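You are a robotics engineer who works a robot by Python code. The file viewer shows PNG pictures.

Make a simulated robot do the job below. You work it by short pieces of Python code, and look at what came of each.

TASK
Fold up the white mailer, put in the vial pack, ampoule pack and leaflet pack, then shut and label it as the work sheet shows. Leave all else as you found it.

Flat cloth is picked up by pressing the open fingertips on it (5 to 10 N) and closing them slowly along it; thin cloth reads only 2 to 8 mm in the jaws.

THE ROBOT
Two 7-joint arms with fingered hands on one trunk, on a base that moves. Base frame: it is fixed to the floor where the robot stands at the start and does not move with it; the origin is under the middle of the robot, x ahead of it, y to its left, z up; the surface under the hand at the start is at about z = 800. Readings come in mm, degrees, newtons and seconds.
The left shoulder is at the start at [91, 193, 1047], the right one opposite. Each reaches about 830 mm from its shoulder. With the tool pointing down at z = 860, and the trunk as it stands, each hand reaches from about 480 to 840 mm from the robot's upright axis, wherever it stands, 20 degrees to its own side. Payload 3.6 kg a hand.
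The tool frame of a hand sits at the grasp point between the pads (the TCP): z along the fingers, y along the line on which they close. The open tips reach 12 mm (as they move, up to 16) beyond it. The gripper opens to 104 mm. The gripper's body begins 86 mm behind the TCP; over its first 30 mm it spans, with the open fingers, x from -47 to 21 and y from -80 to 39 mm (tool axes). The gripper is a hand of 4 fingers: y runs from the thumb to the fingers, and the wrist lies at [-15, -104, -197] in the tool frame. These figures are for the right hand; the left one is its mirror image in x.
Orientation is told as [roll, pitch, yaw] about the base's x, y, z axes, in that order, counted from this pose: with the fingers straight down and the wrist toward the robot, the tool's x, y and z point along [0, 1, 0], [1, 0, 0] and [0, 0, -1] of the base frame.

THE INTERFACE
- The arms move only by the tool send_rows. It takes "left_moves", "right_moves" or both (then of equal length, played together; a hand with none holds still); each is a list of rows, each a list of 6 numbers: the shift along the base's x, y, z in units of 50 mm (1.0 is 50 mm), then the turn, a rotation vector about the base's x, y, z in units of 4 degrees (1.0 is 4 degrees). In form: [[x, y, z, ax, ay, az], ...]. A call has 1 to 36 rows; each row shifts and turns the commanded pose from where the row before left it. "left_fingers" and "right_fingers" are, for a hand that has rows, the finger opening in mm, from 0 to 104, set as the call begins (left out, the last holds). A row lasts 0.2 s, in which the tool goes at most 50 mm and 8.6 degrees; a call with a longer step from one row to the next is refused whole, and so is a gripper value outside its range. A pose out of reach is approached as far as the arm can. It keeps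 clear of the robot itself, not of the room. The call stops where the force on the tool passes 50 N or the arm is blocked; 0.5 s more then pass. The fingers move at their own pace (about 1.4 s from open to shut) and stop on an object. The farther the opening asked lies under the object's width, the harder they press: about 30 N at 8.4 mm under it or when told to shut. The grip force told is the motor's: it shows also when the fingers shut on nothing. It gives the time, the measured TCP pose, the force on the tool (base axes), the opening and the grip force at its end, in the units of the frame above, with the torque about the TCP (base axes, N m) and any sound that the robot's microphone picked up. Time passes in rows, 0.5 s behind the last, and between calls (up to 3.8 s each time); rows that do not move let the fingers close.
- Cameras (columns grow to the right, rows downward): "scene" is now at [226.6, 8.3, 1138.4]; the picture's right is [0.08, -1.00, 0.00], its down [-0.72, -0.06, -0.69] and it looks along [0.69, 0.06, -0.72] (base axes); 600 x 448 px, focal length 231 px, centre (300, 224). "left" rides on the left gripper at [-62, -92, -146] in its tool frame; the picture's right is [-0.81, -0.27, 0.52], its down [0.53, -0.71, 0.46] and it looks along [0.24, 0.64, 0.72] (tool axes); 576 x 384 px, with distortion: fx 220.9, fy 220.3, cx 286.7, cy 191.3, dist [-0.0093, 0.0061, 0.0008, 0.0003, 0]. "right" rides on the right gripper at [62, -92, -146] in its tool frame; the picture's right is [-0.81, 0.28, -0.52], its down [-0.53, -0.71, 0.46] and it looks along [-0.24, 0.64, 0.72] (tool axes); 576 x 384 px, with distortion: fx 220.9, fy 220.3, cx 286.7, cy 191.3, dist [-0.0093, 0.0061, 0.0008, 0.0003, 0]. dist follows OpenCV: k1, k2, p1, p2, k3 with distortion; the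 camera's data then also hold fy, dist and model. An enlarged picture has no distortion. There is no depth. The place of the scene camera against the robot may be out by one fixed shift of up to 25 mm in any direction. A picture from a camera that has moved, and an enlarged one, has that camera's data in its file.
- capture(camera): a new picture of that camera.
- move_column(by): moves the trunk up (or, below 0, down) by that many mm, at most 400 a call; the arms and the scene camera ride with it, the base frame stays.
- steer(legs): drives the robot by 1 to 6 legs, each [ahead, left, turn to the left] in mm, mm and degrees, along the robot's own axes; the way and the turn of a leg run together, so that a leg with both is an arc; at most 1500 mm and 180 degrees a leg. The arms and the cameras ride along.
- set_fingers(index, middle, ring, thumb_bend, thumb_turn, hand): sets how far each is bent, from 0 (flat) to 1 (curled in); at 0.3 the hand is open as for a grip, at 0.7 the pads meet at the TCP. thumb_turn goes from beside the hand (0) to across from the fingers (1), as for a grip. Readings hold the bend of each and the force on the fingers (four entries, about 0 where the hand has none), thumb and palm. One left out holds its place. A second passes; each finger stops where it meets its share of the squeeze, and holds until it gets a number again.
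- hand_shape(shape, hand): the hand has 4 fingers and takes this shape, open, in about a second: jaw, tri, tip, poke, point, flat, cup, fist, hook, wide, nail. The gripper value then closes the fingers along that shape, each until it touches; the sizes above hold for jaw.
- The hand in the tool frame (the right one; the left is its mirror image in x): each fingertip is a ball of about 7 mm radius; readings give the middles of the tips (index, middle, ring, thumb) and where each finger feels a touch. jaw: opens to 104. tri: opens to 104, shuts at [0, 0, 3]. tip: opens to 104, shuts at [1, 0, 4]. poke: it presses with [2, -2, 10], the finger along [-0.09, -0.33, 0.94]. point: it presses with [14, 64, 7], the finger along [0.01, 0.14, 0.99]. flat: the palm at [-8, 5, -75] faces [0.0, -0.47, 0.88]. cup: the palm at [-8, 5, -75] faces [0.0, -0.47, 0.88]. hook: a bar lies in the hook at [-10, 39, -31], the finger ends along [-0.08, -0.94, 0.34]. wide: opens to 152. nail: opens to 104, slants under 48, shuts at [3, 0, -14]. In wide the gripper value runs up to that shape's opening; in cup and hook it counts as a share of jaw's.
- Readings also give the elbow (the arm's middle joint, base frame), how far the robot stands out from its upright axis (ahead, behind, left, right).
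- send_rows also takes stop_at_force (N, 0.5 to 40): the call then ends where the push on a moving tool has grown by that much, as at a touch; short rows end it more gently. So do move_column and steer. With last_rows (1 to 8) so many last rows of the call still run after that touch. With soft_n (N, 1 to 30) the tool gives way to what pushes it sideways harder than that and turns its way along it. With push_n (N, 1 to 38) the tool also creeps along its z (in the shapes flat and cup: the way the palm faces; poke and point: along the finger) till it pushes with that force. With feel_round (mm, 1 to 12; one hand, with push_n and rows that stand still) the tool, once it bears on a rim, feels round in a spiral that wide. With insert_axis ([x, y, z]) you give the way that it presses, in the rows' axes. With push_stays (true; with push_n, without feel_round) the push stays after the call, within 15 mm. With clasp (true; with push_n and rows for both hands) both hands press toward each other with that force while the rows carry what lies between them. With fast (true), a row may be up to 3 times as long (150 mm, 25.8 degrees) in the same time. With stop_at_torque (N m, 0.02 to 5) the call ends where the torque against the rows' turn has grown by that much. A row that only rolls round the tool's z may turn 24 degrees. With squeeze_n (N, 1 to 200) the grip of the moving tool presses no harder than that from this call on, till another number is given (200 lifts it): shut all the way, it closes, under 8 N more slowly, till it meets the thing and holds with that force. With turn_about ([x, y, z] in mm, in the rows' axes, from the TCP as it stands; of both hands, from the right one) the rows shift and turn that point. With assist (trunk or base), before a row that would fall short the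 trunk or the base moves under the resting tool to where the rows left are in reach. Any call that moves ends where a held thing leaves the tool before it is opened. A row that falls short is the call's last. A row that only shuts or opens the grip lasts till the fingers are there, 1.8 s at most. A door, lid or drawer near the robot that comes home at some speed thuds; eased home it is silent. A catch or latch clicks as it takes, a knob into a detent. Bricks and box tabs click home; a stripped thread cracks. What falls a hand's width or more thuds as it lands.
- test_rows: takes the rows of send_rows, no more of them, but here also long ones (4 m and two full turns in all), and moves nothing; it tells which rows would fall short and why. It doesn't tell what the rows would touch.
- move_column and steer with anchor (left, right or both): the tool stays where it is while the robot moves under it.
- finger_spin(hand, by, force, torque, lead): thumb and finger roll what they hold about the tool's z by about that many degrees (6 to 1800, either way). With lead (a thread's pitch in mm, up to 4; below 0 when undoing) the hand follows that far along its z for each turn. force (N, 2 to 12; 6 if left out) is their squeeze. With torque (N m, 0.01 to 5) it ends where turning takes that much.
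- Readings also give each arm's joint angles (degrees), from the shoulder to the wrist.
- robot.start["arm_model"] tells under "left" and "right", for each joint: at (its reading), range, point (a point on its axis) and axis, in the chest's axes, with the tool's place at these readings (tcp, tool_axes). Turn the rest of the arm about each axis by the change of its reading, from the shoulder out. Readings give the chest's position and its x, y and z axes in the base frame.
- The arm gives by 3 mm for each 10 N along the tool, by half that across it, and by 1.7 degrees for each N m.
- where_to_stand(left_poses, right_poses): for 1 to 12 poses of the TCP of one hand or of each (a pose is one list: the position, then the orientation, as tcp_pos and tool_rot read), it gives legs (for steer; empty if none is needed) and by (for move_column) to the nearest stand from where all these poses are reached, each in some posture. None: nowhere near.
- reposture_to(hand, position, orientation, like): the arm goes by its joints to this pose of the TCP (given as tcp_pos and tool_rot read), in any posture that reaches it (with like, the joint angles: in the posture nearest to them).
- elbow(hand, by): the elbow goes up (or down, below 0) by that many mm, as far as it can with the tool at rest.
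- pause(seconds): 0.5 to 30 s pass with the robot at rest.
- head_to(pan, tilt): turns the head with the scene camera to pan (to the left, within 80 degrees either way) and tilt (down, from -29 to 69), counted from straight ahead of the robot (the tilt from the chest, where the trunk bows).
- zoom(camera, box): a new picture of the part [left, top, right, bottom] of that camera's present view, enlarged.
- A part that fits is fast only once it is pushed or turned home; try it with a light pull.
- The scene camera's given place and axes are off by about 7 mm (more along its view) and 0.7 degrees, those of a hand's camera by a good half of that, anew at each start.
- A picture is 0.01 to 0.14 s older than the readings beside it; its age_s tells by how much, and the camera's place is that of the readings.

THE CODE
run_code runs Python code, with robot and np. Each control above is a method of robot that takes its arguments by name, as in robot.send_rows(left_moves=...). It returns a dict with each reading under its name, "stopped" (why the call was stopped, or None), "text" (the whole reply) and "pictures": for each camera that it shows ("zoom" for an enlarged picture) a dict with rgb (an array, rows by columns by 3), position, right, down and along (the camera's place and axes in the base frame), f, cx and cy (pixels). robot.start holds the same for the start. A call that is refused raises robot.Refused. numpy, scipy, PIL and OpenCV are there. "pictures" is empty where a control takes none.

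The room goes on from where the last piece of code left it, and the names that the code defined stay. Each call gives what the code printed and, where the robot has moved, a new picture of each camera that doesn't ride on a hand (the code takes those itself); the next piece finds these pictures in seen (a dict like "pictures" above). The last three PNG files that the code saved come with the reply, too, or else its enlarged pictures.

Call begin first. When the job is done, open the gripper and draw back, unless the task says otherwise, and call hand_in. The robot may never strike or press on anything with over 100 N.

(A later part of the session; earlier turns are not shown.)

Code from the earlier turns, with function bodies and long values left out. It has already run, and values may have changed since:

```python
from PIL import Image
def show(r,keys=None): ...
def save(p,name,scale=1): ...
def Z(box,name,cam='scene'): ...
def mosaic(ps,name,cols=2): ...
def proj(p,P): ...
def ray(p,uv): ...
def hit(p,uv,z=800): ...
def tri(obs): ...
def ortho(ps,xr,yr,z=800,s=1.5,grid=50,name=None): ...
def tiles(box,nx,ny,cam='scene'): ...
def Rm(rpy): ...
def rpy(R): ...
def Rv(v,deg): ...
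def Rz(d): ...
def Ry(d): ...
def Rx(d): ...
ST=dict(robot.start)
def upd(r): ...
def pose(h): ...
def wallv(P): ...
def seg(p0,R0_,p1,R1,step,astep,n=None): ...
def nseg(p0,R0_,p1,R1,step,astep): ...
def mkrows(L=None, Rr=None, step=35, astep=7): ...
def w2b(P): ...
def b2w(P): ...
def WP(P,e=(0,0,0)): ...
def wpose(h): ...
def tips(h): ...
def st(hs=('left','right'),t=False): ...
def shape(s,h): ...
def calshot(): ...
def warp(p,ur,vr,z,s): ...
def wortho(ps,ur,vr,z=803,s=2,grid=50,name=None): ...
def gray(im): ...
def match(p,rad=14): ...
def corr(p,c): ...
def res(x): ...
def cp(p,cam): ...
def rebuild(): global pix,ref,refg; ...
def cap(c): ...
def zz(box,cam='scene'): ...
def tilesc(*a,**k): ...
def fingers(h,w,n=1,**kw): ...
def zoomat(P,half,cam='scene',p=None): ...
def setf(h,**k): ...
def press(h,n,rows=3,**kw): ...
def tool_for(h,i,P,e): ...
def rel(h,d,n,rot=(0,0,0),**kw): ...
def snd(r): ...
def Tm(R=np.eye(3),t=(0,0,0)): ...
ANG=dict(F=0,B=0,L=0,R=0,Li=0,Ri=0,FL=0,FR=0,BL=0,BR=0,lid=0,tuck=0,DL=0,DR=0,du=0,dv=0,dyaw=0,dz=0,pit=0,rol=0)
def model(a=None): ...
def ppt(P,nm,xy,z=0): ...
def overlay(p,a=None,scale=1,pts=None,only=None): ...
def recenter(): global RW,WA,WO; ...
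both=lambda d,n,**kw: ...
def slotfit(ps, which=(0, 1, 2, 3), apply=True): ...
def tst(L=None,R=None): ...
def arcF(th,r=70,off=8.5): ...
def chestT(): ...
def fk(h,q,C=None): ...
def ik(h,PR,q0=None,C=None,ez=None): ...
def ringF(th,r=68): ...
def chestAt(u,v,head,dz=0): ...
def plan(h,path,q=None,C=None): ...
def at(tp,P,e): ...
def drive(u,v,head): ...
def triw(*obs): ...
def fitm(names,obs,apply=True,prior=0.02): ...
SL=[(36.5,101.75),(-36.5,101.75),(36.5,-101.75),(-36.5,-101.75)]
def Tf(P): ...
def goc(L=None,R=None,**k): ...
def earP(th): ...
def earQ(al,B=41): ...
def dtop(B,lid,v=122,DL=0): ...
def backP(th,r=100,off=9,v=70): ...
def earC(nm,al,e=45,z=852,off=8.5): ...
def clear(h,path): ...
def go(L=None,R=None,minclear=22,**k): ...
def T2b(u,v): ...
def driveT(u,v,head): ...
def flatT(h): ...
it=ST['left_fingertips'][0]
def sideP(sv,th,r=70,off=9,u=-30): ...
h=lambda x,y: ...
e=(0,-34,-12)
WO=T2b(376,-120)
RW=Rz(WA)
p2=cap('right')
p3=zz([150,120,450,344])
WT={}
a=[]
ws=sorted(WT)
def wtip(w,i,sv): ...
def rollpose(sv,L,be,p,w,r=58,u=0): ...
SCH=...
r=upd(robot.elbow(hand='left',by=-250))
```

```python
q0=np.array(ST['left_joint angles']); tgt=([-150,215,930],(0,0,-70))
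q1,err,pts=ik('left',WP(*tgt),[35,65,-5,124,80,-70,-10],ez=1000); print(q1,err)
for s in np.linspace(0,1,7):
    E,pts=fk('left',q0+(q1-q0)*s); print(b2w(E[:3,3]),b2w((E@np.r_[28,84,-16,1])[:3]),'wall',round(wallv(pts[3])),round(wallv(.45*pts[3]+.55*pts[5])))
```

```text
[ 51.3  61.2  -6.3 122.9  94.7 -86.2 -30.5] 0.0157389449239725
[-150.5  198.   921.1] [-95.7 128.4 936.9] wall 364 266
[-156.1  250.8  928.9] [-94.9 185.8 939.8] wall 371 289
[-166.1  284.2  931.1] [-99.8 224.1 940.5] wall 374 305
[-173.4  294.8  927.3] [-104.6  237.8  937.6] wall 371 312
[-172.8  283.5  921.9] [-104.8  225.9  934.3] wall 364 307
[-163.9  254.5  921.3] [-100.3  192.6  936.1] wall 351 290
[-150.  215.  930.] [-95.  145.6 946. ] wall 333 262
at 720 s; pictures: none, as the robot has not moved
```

```python
p,R=WP(*tgt); r=upd(robot.reposture_to(hand='left',position=list(p),orientation=list(rpy(R)),like=[float(x) for x in q1])); st(['left'],t=True)
go(L=([-165,300,880],(0,-25,-80)),R=([-50,-80,950],(0,0,60)),step=25)
r=upd(robot.steer(legs=[[30,15,0]])); print(r['stopped'],b2w(list(ST['robot x, y, heading'][:2])+[0]))
fingers('right',60,3)
goc(R=[([2,-46,940],(0,-1,66)),([2,-46,821],(0,-1,66))],step=25)
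press('right',20,8,push_stays=True); st(t=True)
SCH[0]=(47,0,35,152)
plan('left',[rollpose(1,*s)[0] for s in SCH[::3]])
```

```text
left [-150.   215.7  931.1] [  0.3   0.1 -69.7] F [-0.7  0.   0.3] w 151.9 wide ff [0.1, 0.0, 0.1, 0.1, 0.0, 0.0] elb [-400.2  444.4 1004. ] wall 333
  tips [[-127.4, 136.6, 945.1], [-111.1, 141.1, 944.8], [-94.8, 147.1, 947.7], [-179.4, 294.3, 945.8]] J [51.8, 61.7, -7.3, 123.0, 94.6, -85.4, -30.1]
None [-518.3   -6.7    0. ]
left [-136.9  315.3  879.8] [  0.  -24.9 -80.6] F [ 1.1 -0.3  0.1] w 151.9 wide ff [0.1, 0.1, 0.1, 0.0, 0.0, 0.1] elb [-432.3  448.4  961.9] wall 338
  tips [[-131.7, 246.9, 927.2], [-114.9, 248.2, 927.4], [-97.9, 252.1, 930.0], [-150.5, 396.4, 857.7]] J [28.1, 55.1, 15.5, 96.7, 117.3, -92.1, -75.1]
right [  2.3 -45.5 814.5] [-0.1 -0.5 65.9] F [-1.3 -0.4 20.1] w 58.9 jaw ff [0.0, 3.0, 0.1, 0.0, 17.0, 0.1] elb [-206.7 -374.  1025.3] 
  tips [[10.6, -12.8, 810.6], [27.7, -16.9, 810.8], [43.4, -23.5, 815.2], [-13.8, -81.0, 811.6]] J [93.7, 40.1, -75.8, 98.4, 76.5, -52.4, -11.7]
l [  71   36   -7   50  104 -109  -93] err 0.1 elb [-265.  372.  959.] wr [  4. 478. 949.] wall 258
l [ 64  29  -8  78 103 -96 -71] err 0.0 elb [-275.  338.  921.] wr [  4. 352. 994.] wall 225
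l [ 62  24  -9  80 103 -91 -71] err 0.0 elb [-278.  312.  902.] wr [  3. 309. 969.] wall 199
l [ 64  24 -15  85  93 -89 -66] err 0.0 elb [-270.  310.  907.] wr [  4. 269. 990.] wall 197
l [ 70  25 -26  90  77 -94 -55] err 0.0 elb [-248.  313.  929.] wr [   4.  215. 1032.] wall 199
at 731 s; pictures: scene
```

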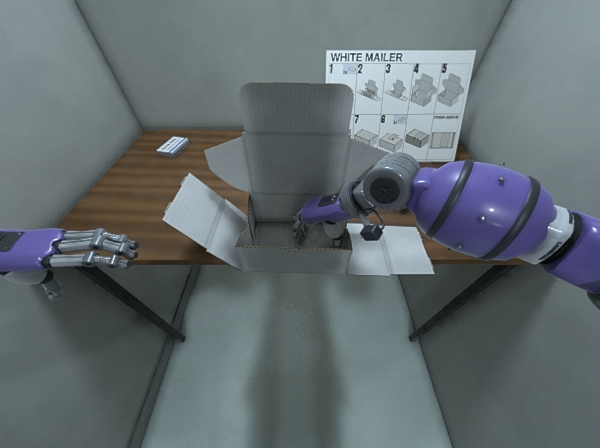

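```python
rel('right',[0,0,0],5,rot=tuple(1.0*np.array([-np.sin(np.radians(66)),np.cos(np.radians(66)),0])),push_n=20,push_stays=True); st(['right'])
PR,f,t=rollpose(1,47,0,32,152); print(t)
go(L=[(PR[0]+[-110,0,0],PR[1]),PR],step=15); st(['left'],t=True)
def rollstep(sv,s,**k):
    hh='left' if sv>0 else 'right'; PR,f,t=rollpose(sv,*s)
    kw={('L' if sv>0 else 'R'):PR,hh+'_fingers':s[3]}
    r=go(step=5,astep=2,hold=2,**kw,**k); snd(r); T=tips(hh)
    print(s,'tip',T[1],'thumb',T[3],'F',np.array(ST[hh+'_contact_force'])@RW,'ff',ST[hh+'_finger forces'],'w',ST[hh+'_gripper_width'])
    return r
a=[]
for s in SCH[1:5]:
    r=rollstep(1,s,stop_at_force=6)
    if r['stopped']: break
a=[overlay(zz([150,120,370,284]),dict(L=s[0],Li=s[1])),overlay(cap('right'),dict(L=s[0],Li=s[1]))]
mosaic(a,'m1')
```

```text
right [  2.5 -45.1 814.1] [-0.1 -0.5 66. ] F [-0.6 -1.2 18.9] w 57.7 jaw ff [3.6, 4.9, 0.0, 0.1, 10.7, 0.0] elb [-205.7 -376.1 1025.2] 
[-11.  361.4 820.4]
left [ -8.6 281.1 850.8] [  0.1 -32.2 -89.9] F [-0.1  0.4  0.6] w 151.9 wide ff [0.0, 0.0, 0.0, 0.0, 0.0, 0.0] elb [-268.2  380.6  965.3] wall 267
  tips [[-14.6, 219.2, 906.5], [2.2, 217.9, 906.9], [19.6, 219.3, 909.4], [-8.9, 359.9, 818.4]] J [71.4, 38.9, -12.2, 52.4, 106.6, -105.7, -92.0]
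(60, 8, 35, 152) tip [ -1.2 186.7 932.8] thumb [-11.6 324.6 838. ] F [0.6 0.9 0.4] ff [0.1, 0.1, 0.0, 0.0, 0.0, 0.0] w 151.9
(75, 18, 35, 152) tip [ -1.3 135.7 949.9] thumb [-12.6 273.9 855.9] F [-0.5  0.3  0.4] ff [0.1, 0.3, 0.0, 0.0, 0.0, 0.0] w 151.9
(88, 28, 35, 152) tip [  1.7  95.  951.8] thumb [-10.5 232.4 856.9] F [ 0.3  1.  -1.2] ff [0.0, 1.3, 0.0, 0.1, 0.1, 0.0] w 151.9
(90, 42, 35, 152) tip [  1.7  72.  942.7] thumb [-11.  210.3 847.6] F [0.6 2.6 1.4] ff [0.1, 1.9, 0.0, 0.0, 0.1, 0.0] w 151.4
at 745 s; pictures: scene, m1.png
```

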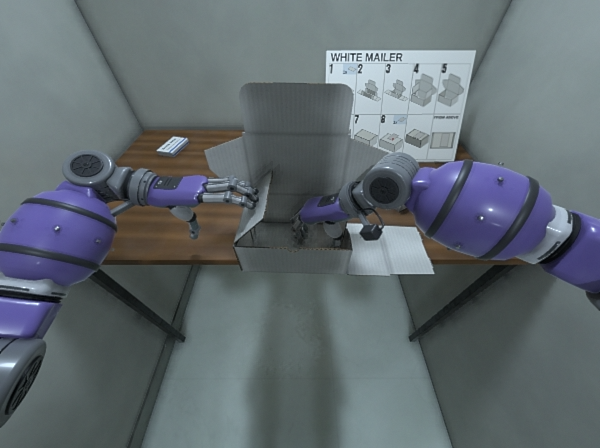

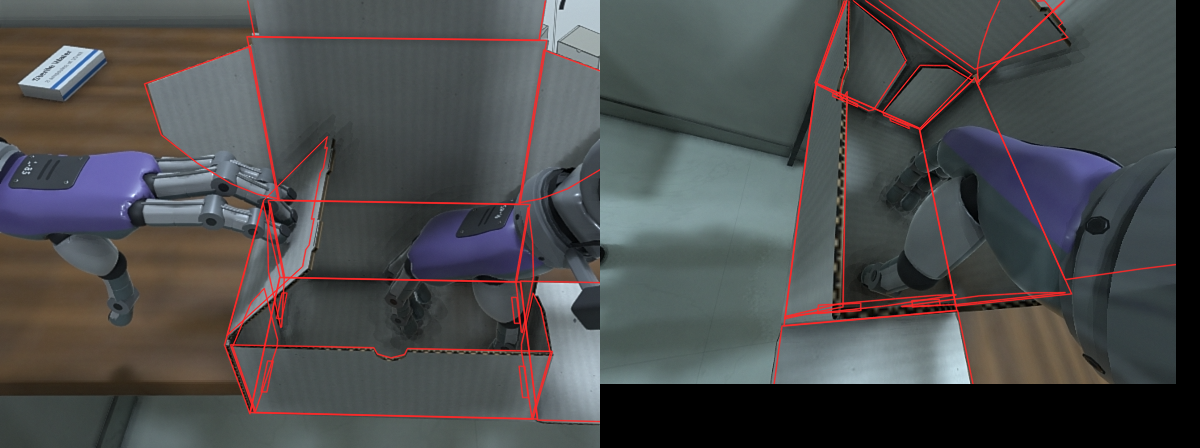

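```python
for s in SCH[5:10]:
    r=rollstep(1,s,stop_at_force=7)
    if r['stopped']: break
a=[overlay(zz([190,150,370,284]),dict(L=s[0],Li=s[1])),overlay(cap('right'),dict(L=s[0],Li=s[1]))]
mosaic(a,'m1')
```

```text
(90, 56, 37, 135) tip [ -1.4  64.2 934.2] thumb [-12.  181.5 846.5] F [0.4 2.8 1. ] ff [0.0, 1.4, 0.0, 0.1, 0.0, 0.1] w 134.1
(90, 70, 40, 108) tip [ -0.6  53.5 920.7] thumb [-11.6 149.  844.1] F [0.5 0.5 0.7] ff [0.7, 0.6, 0.1, 0.0, 0.0, 0.1] w 107.4
(90, 84, 40, 86) tip [ -0.7  47.5 911.5] thumb [-11.1 118.4 850.2] F [ 0.  -0.4  0.8] ff [0.2, 1.1, 0.0, 0.0, 0.0, 0.1] w 89.6
(90, 98, 35, 73) tip [ -1.   49.7 894.1] thumb [-12.2 116.  848.7] F [0.  2.1 2.3] ff [0.2, 1.5, 0.0, 0.0, 3.3, 0.0] w 70.9
(90, 112, 28, 65) tip [ -0.   48.1 879. ] thumb [-11.3 115.9 843.4] F [-0.3  2.4  3.5] ff [0.1, 1.4, 0.0, 0.0, 1.6, 0.1] w 65.3
at 753 s; pictures: scene, m1.png
```

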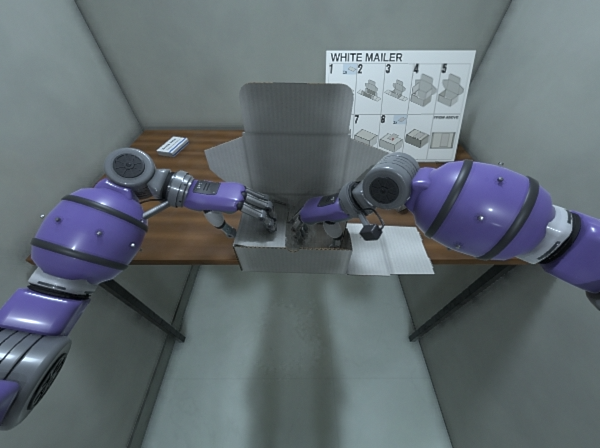

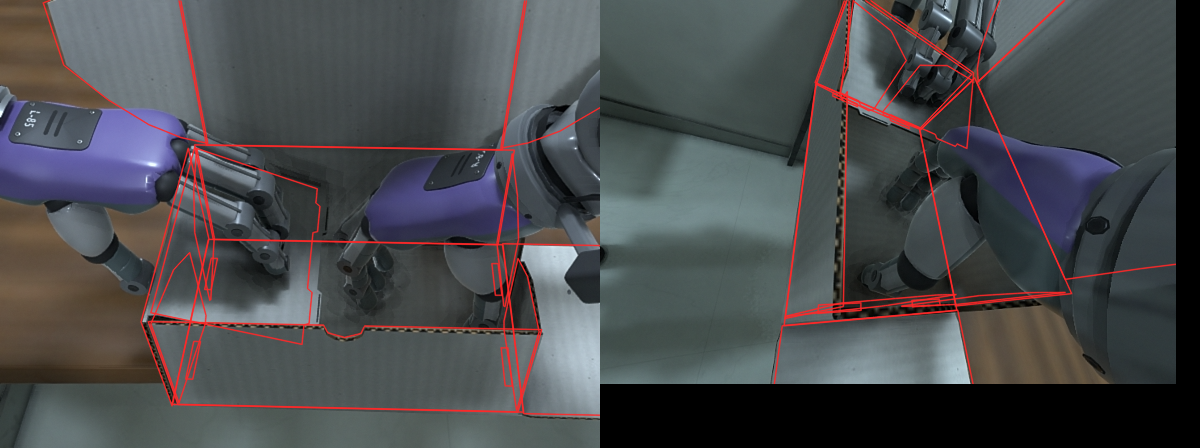

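```python
for s in SCH[10:]:
    r=rollstep(1,s,squeeze_n=14)
    if r['stopped']: break
print(r['text'][-400:])
a=[overlay(zz([190,150,370,284]),dict(L=s[0],Li=s[1])),zoomat([0,90,820],90,'right')]
mosaic(a,'m1')
```

```text
(90, 126, 20, 56) tip [  1.8  53.3 865.4] thumb [ -9.5 116.  844.2] F [-1.1  2.8  2.7] ff [0.1, 1.2, 0.0, 0.0, 2.9, 0.0] w 53.8
(90, 140, 12, 45) tip [ -0.9  60.7 853.3] thumb [-12.1 114.4 842.3] F [-0.6  3.4  3.3] ff [0.0, 1.5, 0.2, 0.0, 5.0, 0.1] w 40.7
(90, 154, 5, 33) tip [  1.   70.9 842.9] thumb [ -9.8 116.6 840.2] F [-0.   0.8  2.1] ff [0.0, 0.8, 0.6, 0.0, 1.3, 0.0] w 35.2
(90, 166, 0, 22) tip [  1.4  79.5 840.1] thumb [-10.5 115.5 840.5] F [2.  0.9 5.5] ff [3.4, 5.8, 1.7, 0.1, 11.0, 0.0] w 26.0
(90, 176, 0, 14) tip [ -0.4  80.8 840.3] thumb [-11.6 116.3 840.5] F [ 4.1 -4.4 11.2] ff [5.3, 8.1, 2.8, 0.0, 9.6, 0.0] w 24.8
lbow: [259.7, -445.8, 1025.2]
left joints allow a turn about the tool's z of: [130.0, -120.0]
trunk travel left (down, up): [-367.0, 169.0]
robot x, y, heading: [-118.6, -144.2, 11.9]
stands out: [585.0, 270.0, 409.0, 443.0]
chest position: [-64.5, -133.5, 1144.1]
chest axes: [[0.8425, 0.1796, -0.508], [-0.2082, 0.9781, 0.0005], [0.4969, 0.1054, 0.8614]]
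head pan, tilt: [0.0, 47.9]
stops so far: 2
at 760 s; pictures: scene, m1.png
```

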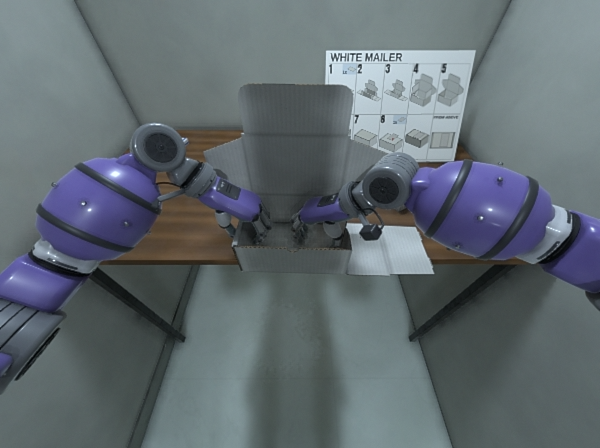

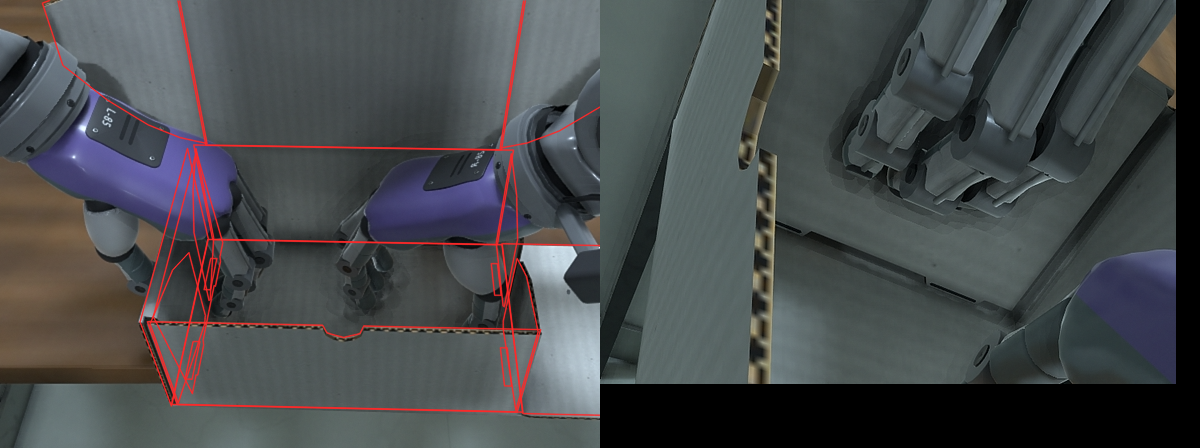

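```python
def rep(hh):
    T=tips(hh); print('tip',T[1],'thumb',T[3],'F',np.array(ST[hh+'_contact_force'])@RW,'ff',ST[hh+'_finger forces'],'w',ST[hh+'_gripper_width'],'grip',ST[hh+'_grip_force'])
rel('left',[0,-2,6],4); rep('left')
rel('left',[0,0,2],3); rep('left')
r=fingers('left',2,6,squeeze_n=22); snd(r); rep('left')
mosaic([zoomat([0,90,820],90,'right'),zz([210,180,330,270])],'m1')
```

```text
tip [  0.   83.3 838.6] thumb [-10.9 117.1 840.4] F [ 3.8 -1.6  2.1] ff [4.0, 6.1, 2.1, 0.0, 9.4, 0.1] w 24.1 grip 14.4
tip [ -0.3  83.2 838.9] thumb [-11.2 116.6 840.6] F [ 3.1 -2.2  0.4] ff [3.8, 7.1, 1.7, 0.0, 10.2, 0.0] w 23.9 grip 14.2
tip [ -0.5  83.8 838.8] thumb [-11.3 114.1 838.4] F [ 2.3 -1.7  0.9] ff [7.1, 7.3, 2.9, 0.0, 16.0, 0.0] w 19.3 grip 21.6
at 764 s; pictures: scene, m1.png
```

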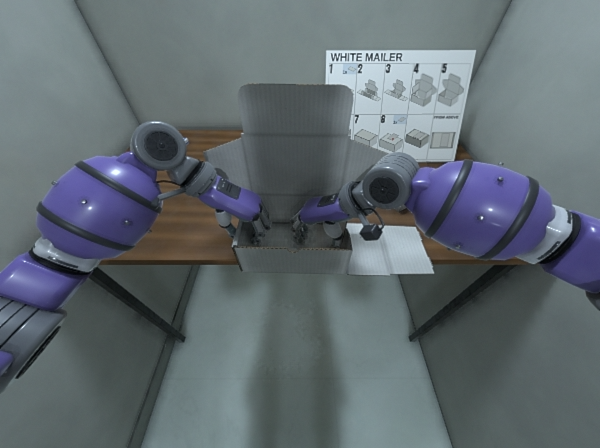

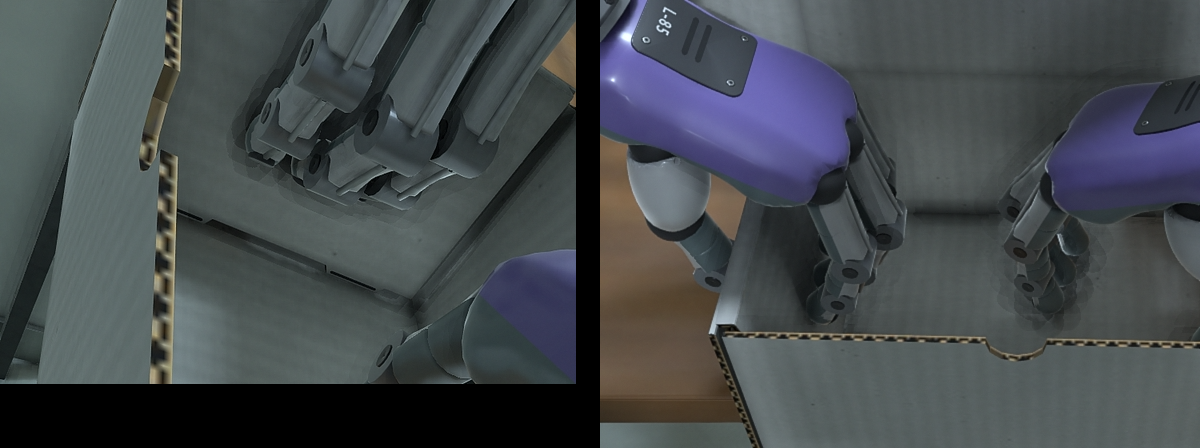

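```python
for n in (30,40):
    r=fingers('left',0,6,squeeze_n=n); snd(r); rep('left')
mosaic([zoomat([0,90,810],70,'right'),zoomat([-30,100,830],60,'left')],'m1')
```

```text
tip [ -2.7  93.1 841. ] thumb [-12.8 112.5 841.6] F [ 1.8  4.5 -0.8] ff [8.7, 7.2, 2.5, 0.0, 22.9, 0.1] w 11.3 grip 30.5
tip [ -2.1  94.5 840.6] thumb [-12.7 112.3 841.7] F [2.5 3.9 0.6] ff [8.1, 7.4, 4.3, 0.0, 24.0, 0.1] w 10.6 grip 30.3
at 769 s; pictures: scene, m1.png
```

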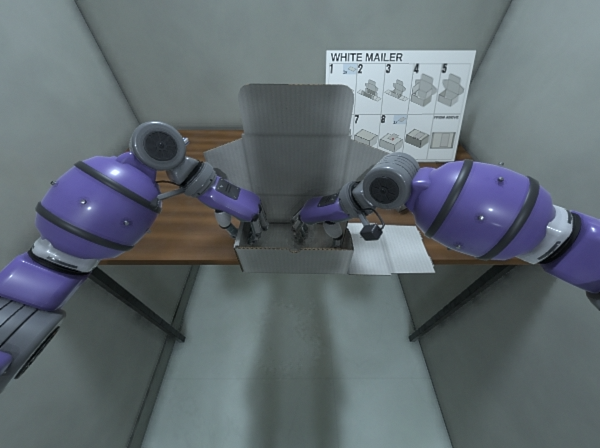

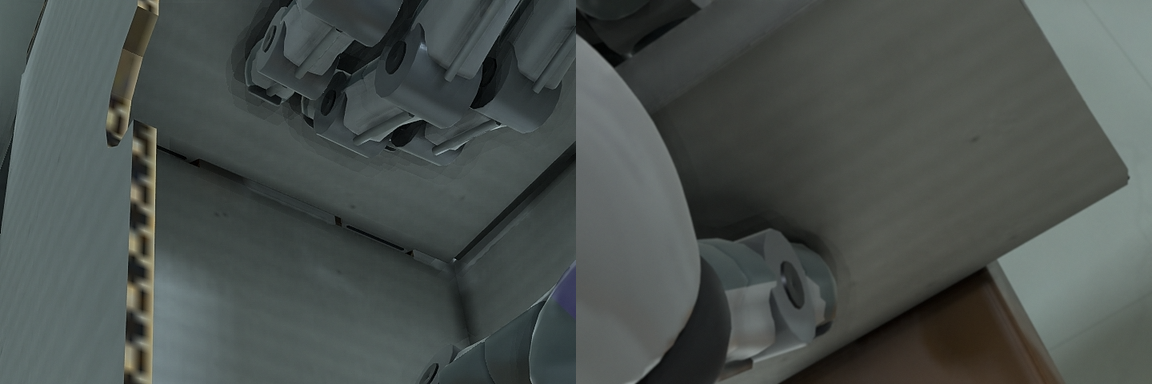

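```python
print([k for k in ST.keys() if not k.startswith(('left','right'))]); print(ST.get('sound'),ST.get('sounds'))
r=fingers('left',22,4); rep('left')
r=fingers('left',45,4,squeeze_n=200); rep('left')
mosaic([zoomat([0,90,810],70,'right'),zz([210,180,330,270])],'m1')
```

```text
['stopped', 'text', 'clock', 'trunk travel left (down, up)', 'robot x, y, heading', 'stands out', 'chest position', 'chest axes', 'head pan, tilt', 'pictures', 'arm_model', 'stops so far', 'stopped in row 9 (left hand)', 'stopped in row 11 (right hand)', 'stopped in row 8 (left hand)', 'stopped in row 9 (right hand)', 'the left forearm leant on something, up to 22 N', 'stopped in row 3 (left hand)', 'the left forearm leant on something, up to 6 N', 'stopped in row 11 (left hand)', 'stopped in row 5 (left hand)']
None None
tip [ -0.9  85.5 838.4] thumb [-12.2 122.4 840.5] F [ 0.6 -0.7  0.1] ff [0.0, 0.0, 0.0, 0.1, 0.0, 0.0] w 22.3 grip 0.1
tip [ -1.4  72.9 838.7] thumb [-11.7 133.5 839.7] F [-0.6  0.2  0.7] ff [0.0, 0.0, 0.1, 0.0, 0.0, 0.1] w 43.8 grip 0.1
at 773 s; pictures: scene, m1.png
```

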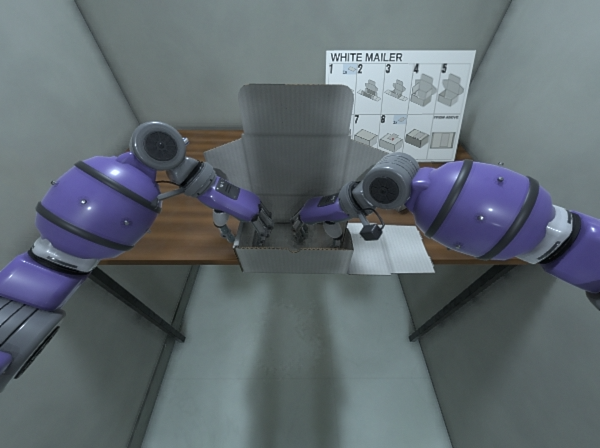

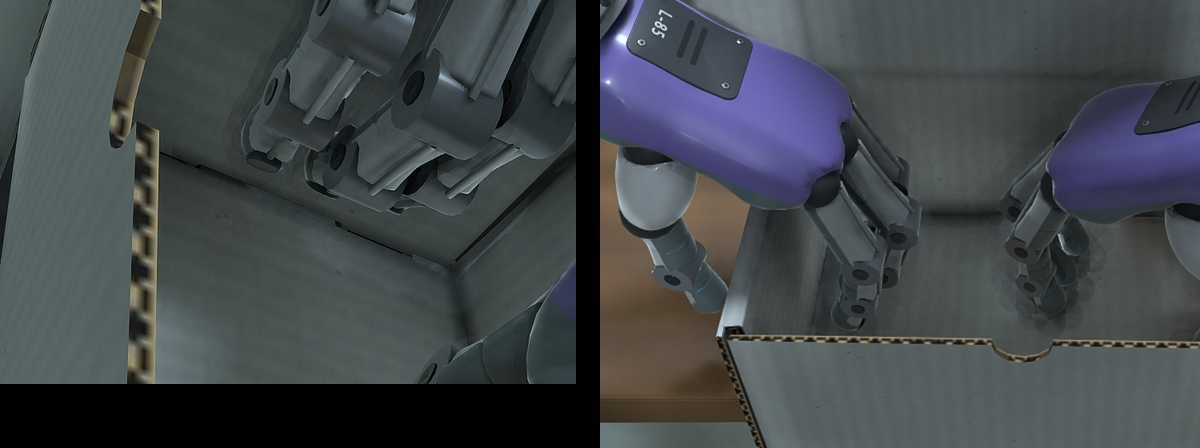

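```python
def upd(r):
    for k,v in r.items():
        if k not in('pictures',): ST[k]=v
    for l in r.get('text','').split('\n'):
        if any(w in l.lower() for w in('leant','sound','heard','click','thud','crack','struck','hear')): print('>>',l)
    return r
def snd(r): pass
ANG.update(L=90,Li=180)
go(L=[([-11,102,935],(0,0,-90)),([-30,130,950],(0,0,-70))],step=20)
go(R=[([2,-46,850],(0,0,66)),([-5,-46,940],(0,0,66)),([-60,-150,950],(0,0,40))],step=25)
shape('jaw','left'); fingers('left',96,3)
p1=cap('left');p2=cap('right'); p3=zz([200,170,460,364])
mosaic([overlay(p1),overlay(p3),overlay(p2)],'m1',3)
```

```text
STOPPED stopped in row 3 (right hand): the held thing left the tool; the commanded pose is now the measured one
at 778 s; pictures: scene, m1.png
```

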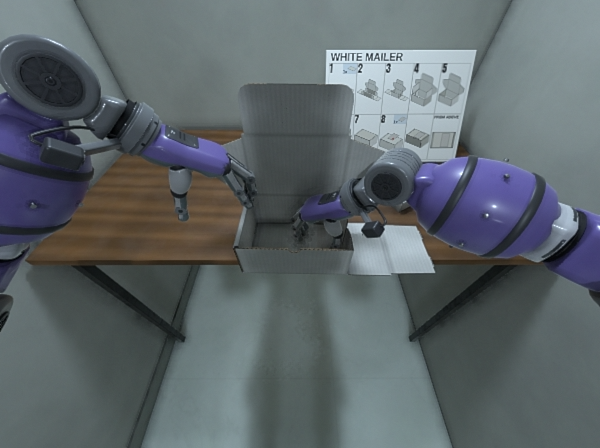

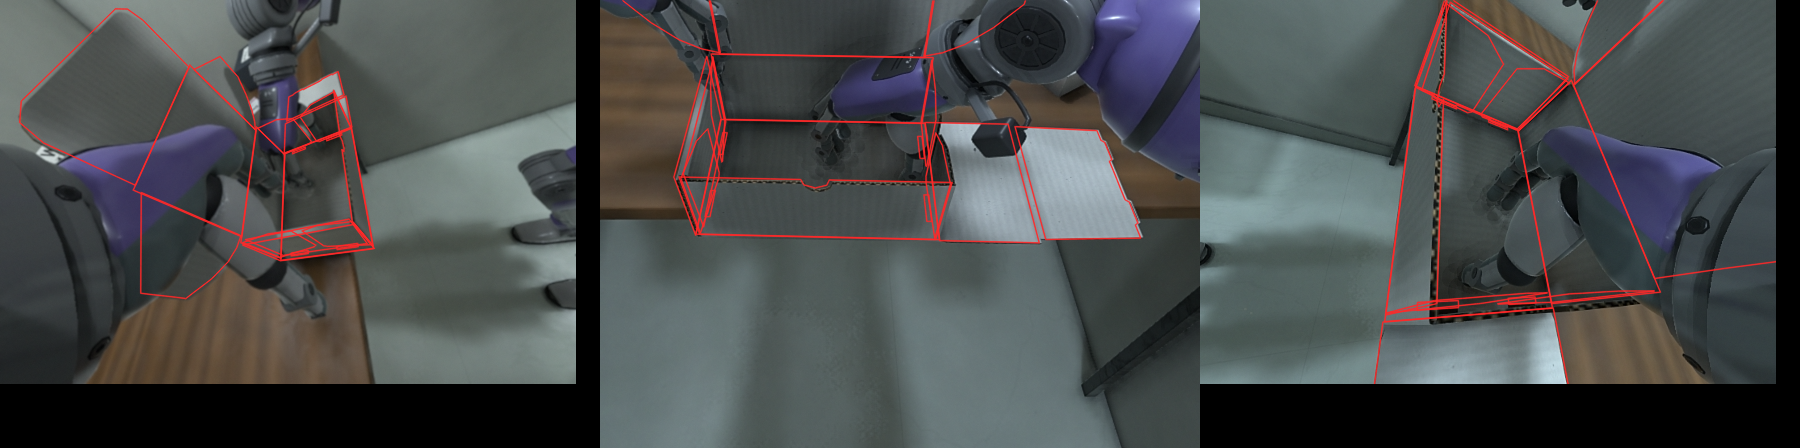

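```python
go(R=[([2,-46,850],(0,0,66)),([-5,-46,940],(0,0,66)),([-40,-150,960],(0,0,30))],step=25); st()
p1=cap('left');p2=cap('right'); p3=zz([300,190,440,295])
mosaic([overlay(p2),overlay(p3),p3],'m1',3)
```

```text
left [-31.2 128.1 951.5] [  0.1  -0.2 -69.7] F [ 0.1 -0.3  0. ] w 94.8 jaw ff [0.0, 0.0, 0.0, 0.0, 0.0, 0.1] elb [-246.   367.4  972.1] wall 254
right [ -40.6 -148.5  958.7] [ 0.  -0.2 29.9] F [ 0.  -0.4  0. ] w 62.0 jaw ff [0.0, 0.0, 0.0, 0.0, 0.0, 0.0] elb [-272.5 -457.4 1099.9]
at 781 s; pictures: scene, m1.png
```

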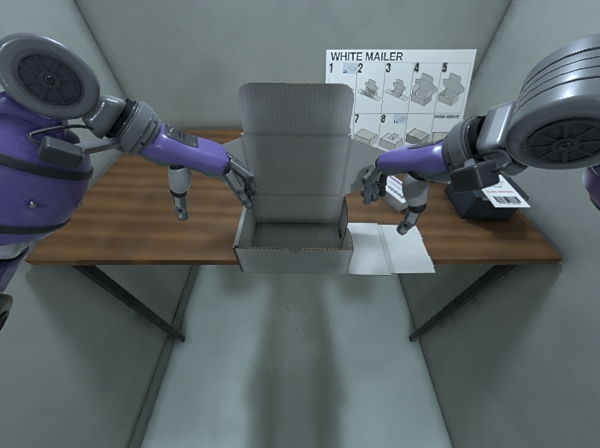

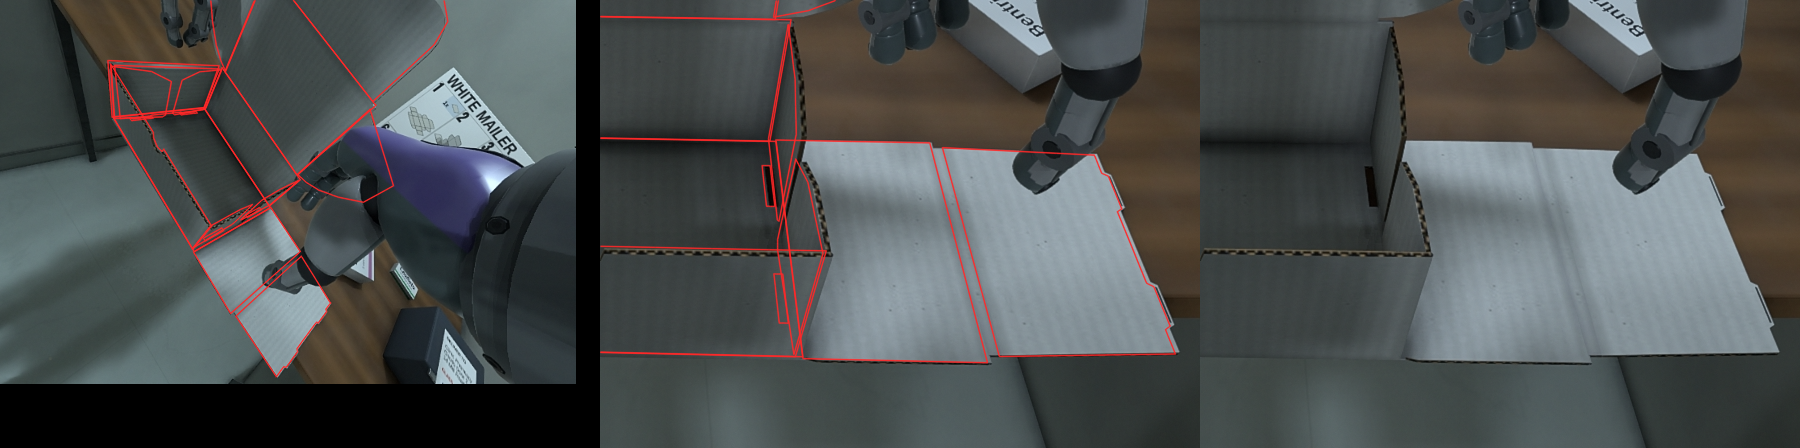

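```python
fitm(['du','dv','dyaw'],[(p3,(579,352),'Ri',(85,-63.5)),(p3,(391,363),'R',(88,-70.5)),(p3,(332,143),'R',(88,70.5)),(p3,(496,154),'Ri',(85,63.5)),(p3,(169,186),'floor',SL[2]),(p2,(116,119),'floor',(-69.5,109))]); recenter()
ue=b2w(T2b(334-0.0105*(-310+57),-310)); print('edge',ue)
goc(L=[([5,10,945],(0,-1,-88)),([5,10,821],(0,-1,-88))],step=25)
press('left',22,8,push_stays=True); st(['left'],t=True)
go(R=([-150,-200,920],(0,-5,25)))
flatT('right'); it=ST['right_fingertips'][0]
e=(0,-34,12)
plan('right',[at(it,[-105,-176,850],(0,-20,15)),at(it,[-100,-176,784],e)])
```

```text
{'du': 1.3, 'dv': -1.7, 'dyaw': -0.1} res mm [0.5 0.9 0.8 0.8 1.7 2.3]
frame [390.1 -38.4   0. ] 11.06
edge [ -33.8 -191.9    0. ]
left [  5.4  10.  813.5] [  0.7  -1.9 -87.9] F [-0.9  6.5 23.9] w 91.9 jaw ff [0.0, 15.5, 0.1, 0.0, 8.3, 0.0] elb [-219.1  274.4  935.1] wall 159
  tips [[1.0, -44.8, 811.8], [18.7, -45.3, 811.9], [34.4, -44.1, 815.3], [3.0, 65.9, 810.2]] J [76.1, 18.3, -40.9, 83.4, 71.0, -82.3, -48.4]
Traceback (most recent call last):
  File "code108", line 6, in <module>
    go(R=([-150,-200,920],(0,-5,25)))
    ~~^^^^^^^^^^^^^^^^^^^^^^^^^^^^^^^
  File "code74", line 15, in go
    if c<minclear and c<clear(h,[wpose(h)])-3: raise RuntimeError('wall clearance %s %.0f'%(h,c))
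                                               ^^^^^^^^^^^^^^^^^^^^^^^^^^^^^^^^^^^^^^^^^^^^^^^^^^
RuntimeError: wall clearance right 19
at 786 s; pictures: scene
```

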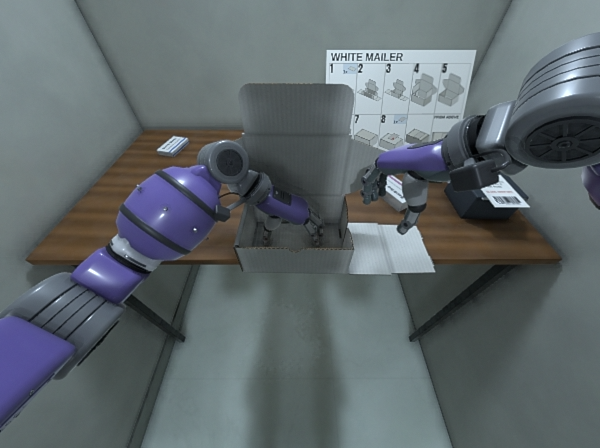

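```python
r=upd(robot.elbow(hand='right',by=-150)); st(['right'],t=True)
go(R=([-110,-190,930],(0,-5,15)))
flatT('right'); it=ST['right_fingertips'][0]; st(['right'],t=True)
e=(0,-34,10)
pth=[at(it,[-60,-176,860],(0,-15,12)),at(it,[-100,-176,830],(0,-30,10)),at(it,[-98,-176,784],e)]
plan('right',pth); print(clear('right',pth)); tst(R=pth)
```

```text
right [ -42.4 -146.3  958.8] [ 0.1 -0.2 30. ] F [-0.8 -1.1 -0.4] w 62.0 jaw ff [0.0, 0.0, 0.0, 0.1, 0.1, 0.0] elb [-258.2 -371.6  951.4] 
  tips [[-13.6, -122.8, 954.0], [-5.2, -137.3, 955.1], [3.8, -152.5, 959.2], [-75.5, -164.9, 955.5]] J [69.8, 36.6, -19.7, 127.3, 53.8, -102.2, 19.2]
TEST: right hand would fall short: row 3 (row 3: joint 4 at its end (1 is at the shoulder); short by 16.0 mm and 3.0 degrees; the last pose is in reach with the trunk moved by 50.0 mm; with assist the robot looks for a place from which the rows are in reach)
right fingertips at the last pose, as now bent (base frame): [[351.0, -225.0, 929.0], [358.0, -240.0, 929.0], [365.0, -256.0, 933.0], [286.0, -263.0, 924.0]]
Traceback (most recent call last):
  File "code109", line 3, in <module>
    go(R=([-110,-190,930],(0,-5,15)))
    ~~^^^^^^^^^^^^^^^^^^^^^^^^^^^^^^^
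  File "code74", line 16, in go
    return _go(L=L,R=R,**k)
  File "code8", line 35, in go
    if test is True: raise RuntimeError('unreachable')
                     ^^^^^^^^^^^^^^^^^^^^^^^^^^^^^^^^^
RuntimeError: unreachable
at 787 s; pictures: scene
```

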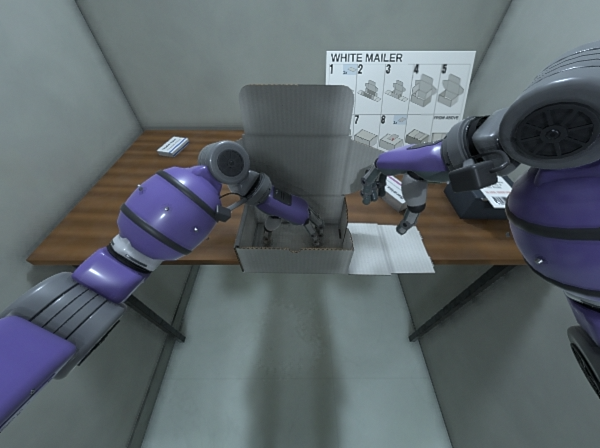

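```python
press('left',3,6)
r=upd(robot.steer(legs=[[-55,0,0]],anchor='left')); print(r['stopped'])
press('left',22,6,push_stays=True); st(t=True)
go(R=([-115,-190,900],(0,-5,15)))
flatT('right'); it=ST['right_fingertips'][0]
e=(0,-34,10)
pth=[at(it,[-70,-176,860],(0,-15,12)),at(it,[-100,-176,830],(0,-30,10)),at(it,[-98,-176,784],e)]
plan('right',pth); print(clear('right',pth)); tst(R=pth)
p3=zz([290,170,450,290]); Image.fromarray(overlay(p3)).save('o1.png')
```

```text
None
left [  6.1   8.  813.1] [  0.5  -1.3 -88. ] F [-2.6  4.1 23.3] w 87.9 jaw ff [0.0, 10.8, 0.0, 0.1, 12.3, 0.0] elb [-243.   239.4  966.7] wall 125
  tips [[1.6, -46.8, 810.9], [17.6, -45.4, 810.7], [35.0, -46.1, 814.2], [3.2, 61.7, 808.8]] J [84.2, 11.9, -40.9, 63.5, 71.7, -81.6, -58.4]
right [ -99.2 -147.2  958.6] [ 0.2  0.1 30.1] F [-0.8 -0.4  0.3] w 62.0 jaw ff [0.1, 0.1, 0.0, 0.0, 0.1, 0.0] elb [-313.6 -372.   953.9] 
  tips [[-70.4, -123.6, 953.7], [-62.0, -138.2, 954.7], [-53.0, -153.3, 958.7], [-132.3, -165.9, 955.5]] J [70.0, 36.7, -19.8, 127.1, 54.2, -102.4, 19.4]
[[11.0, 94.4, -22.0], [-11.7, 99.9, -13.0], [-33.1, 91.9, -18.9], [6.2, -2.1, -41.5]]
r [ 15  40  -5 140  19 -63  25] err 0.0 elb [-531. -398.  894.] wr [-297. -251.  978.] wall -508
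r [ -3  26  -2 133   2 -30  20] err 0.0 elb [-627. -337.  882.] wr [-351. -247.  882.] wall -445
r [ -2  21  -4 120  -2 -15  18] err 0.0 elb [-630. -311.  871.] wr [-352. -247.  818.] wall -420
128.77345545178446
every row is in reach
at 802 s; pictures: scene, o1.png
```

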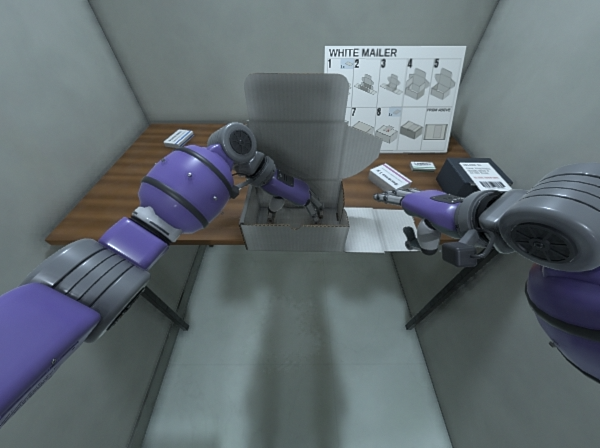

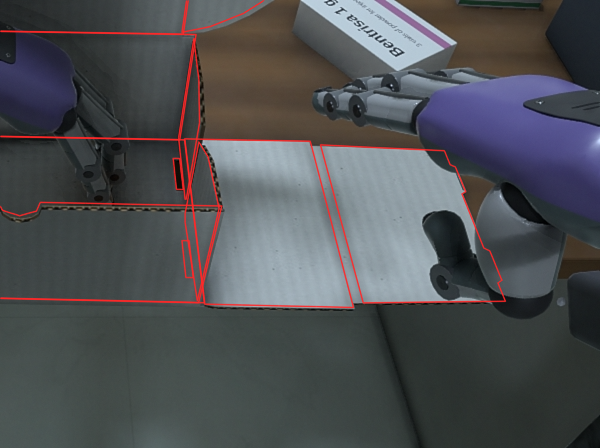

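```python
go(R=pth,step=18)
go(R=[at(it,[-62,-176,786],e)],step=5,stop_at_force=3); st(['right'],t=True)
go(R=[at(it,[-63,-176,816],e),at(it,[-42,-176,821],e)],step=4,stop_at_force=4); st(['right'],t=True)
a=[overlay(zz([290,150,450,270]),dict(R=25))]
if not ST['stopped']:
    go(R=[at(it,sideP(-1,t,u=uu),(0,p,12)) for t,uu,p in((30,-32,-30),(45,-25,-22),(60,-20,-15))]+[at(it,sideP(-1,t,u=-15),(0,-5,20)) for t in (72,82,90)],step=4,stop_at_force=4); st(['right'],t=True)
    a.append(overlay(zz([270,120,450,255]),dict(R=85)))
mosaic(a,'m1')
```

```text
right [-127.2 -198.2  714.6] [  0.  -33.9   9.9] F [0.9 0.9 0.3] w 83.9 fingers ff [0.1, 0.0, 0.1, 0.0, 0.0, 0.0] elb [-593.6 -324.6  862.6] 
  tips [[-64.0, -175.9, 785.5], [-50.6, -196.6, 781.1], [-56.7, -219.4, 781.5], [-152.8, -196.4, 747.9]] J [5.4, 24.4, -7.2, 116.3, -5.5, -17.8, 25.6]
STOPPED stopped in row 12 (right hand): the force on the tool changed by as much as was asked; the commanded pose now lies on the row's line, as far along as the tool got
STOPPED stopped in row 12 (right hand): the force on the tool changed by as much as was asked; the commanded pose now lies on the row's line, as far along as the tool got
right [-117.8 -197.8  747.2] [  0.  -34.2   9.8] F [-0.3 -0.7 -1.8] w 80.6 fingers ff [0.7, 0.6, 0.0, 0.1, 0.0, 0.0] elb [-582.  -335.4  866.5] 
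  tips [[-57.2, -177.6, 811.2], [-41.7, -196.1, 812.7], [-47.8, -219.3, 814.5], [-143.6, -196.0, 780.3]] J [6.5, 26.5, -6.8, 121.6, -3.4, -23.3, 25.9]
at 810 s; pictures: scene, m1.png
```

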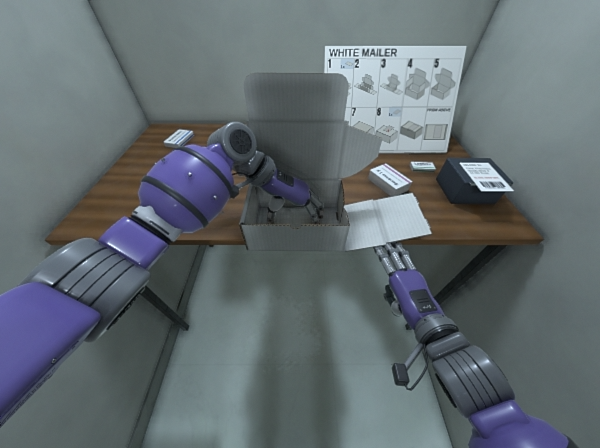

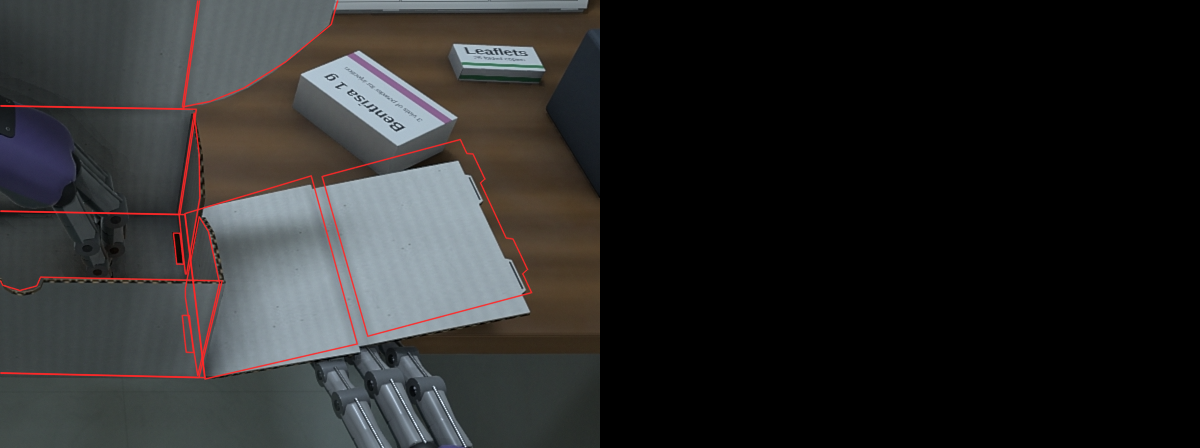

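```python
go(R=[at(it,sideP(-1,t,u=uu),(0,p,10)) for t,uu,p in((25,-55,-34),(35,-45,-32),(48,-35,-25),(60,-25,-15))]+[at(it,sideP(-1,t,u=-18),(0,-5,18)) for t in (72,82,90)],step=4,stop_at_force=5); st(['right'],t=True)
a=[overlay(zz([270,120,450,255]),dict(R=85))]
if not ST['stopped']:
    go(R=[at(it,sideP(-1,t,u=-22),(0,-8,15)) for t in (70,50,35)],step=10,hold=3)
    a.append(overlay(zz([270,120,450,255]),dict(R=55)))
mosaic(a,'m1')
```

```text
right [-102.1 -156.4  842.8] [ 0.3 -5.  17.9] F [ 0.1 -1.9 -0.2] w 86.3 fingers ff [2.4, 0.1, 0.0, 0.0, 0.0, 0.0] elb [-408.5 -367.7  889.9] 
  tips [[-16.7, -115.1, 876.6], [-4.7, -136.4, 864.5], [-6.3, -160.3, 869.5], [-109.4, -152.5, 884.0]] J [44.0, 35.2, -18.2, 130.5, 29.5, -84.7, 21.6]
at 820 s; pictures: scene, m1.png
```

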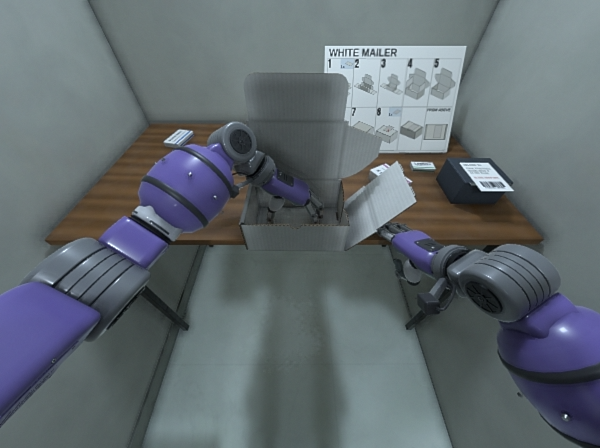

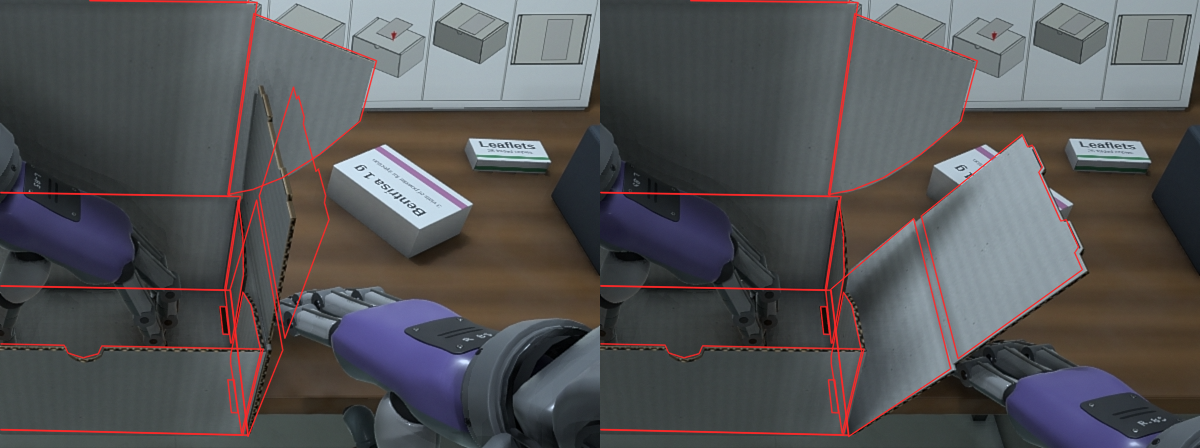

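```python
ANG['R']=55
go(R=[at(it,[-95,-200,850],(0,-5,15)),([-90,-300,930],(0,0,10))],step=20); st(['right'],t=True)
shape('wide','right')
za=zz([420,140,540,230]); pr=cap('right')
mosaic([za,pr],'m1')
```

```text
right [ -89.1 -298.4  931.1] [ 0.3 -0.3 10.3] F [-0.4 -0.6 -0.5] w 83.7 fingers ff [0.0, 0.0, 0.1, 0.0, 0.1, 0.1] elb [-405.2 -455.7  982.6] 
  tips [[0.5, -270.9, 952.4], [11.5, -291.2, 944.7], [7.2, -314.6, 950.3], [-92.5, -293.0, 972.6]] J [50.6, 56.6, -3.3, 122.8, 56.7, -87.5, 21.3]
at 826 s; pictures: scene, m1.png
```

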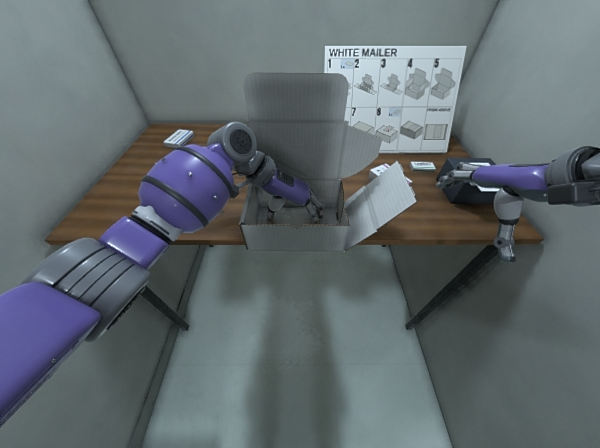

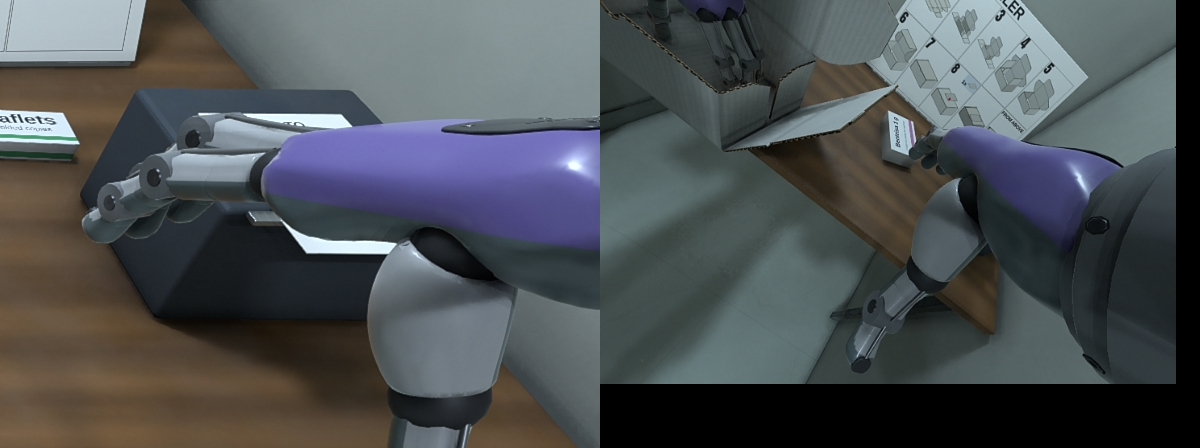

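```python
b1=hit(za,(160,320),800.5); b2=hit(za,(81,202),800.5); print('bottom near-left',b2w(b1),'far-left',b2w(b2))
for z in(870,880,890): print(z,'top far-left',b2w(hit(za,(140,89),z)),'label near-left',b2w(hit(za,(305,253),z+1)),'label far-left',b2w(hit(za,(203,113),z+1)),'far-right',b2w(hit(za,(340,114),z+1)))
```

```text
bottom near-left [  91.3 -410.8  800.5] far-left [ 193.  -405.6  800.5]
870 top far-left [ 204.1 -411.9  870. ] label near-left [  63.4 -433.1  871. ] label far-left [ 179.8 -435.5  871. ] far-right [ 180.8 -509.   871. ]
880 top far-left [ 188.  -400.8  880. ] label near-left [  51.2 -421.4  881. ] label far-left [ 164.3 -423.7  881. ] far-right [ 165.3 -495.1  881. ]
890 top far-left [ 171.9 -389.7  890. ] label near-left [  39.  -409.7  891. ] label far-left [ 148.9 -411.9  891. ] far-right [ 149.8 -481.3  891. ]
at 826 s; pictures: none, as the robot has not moved
```

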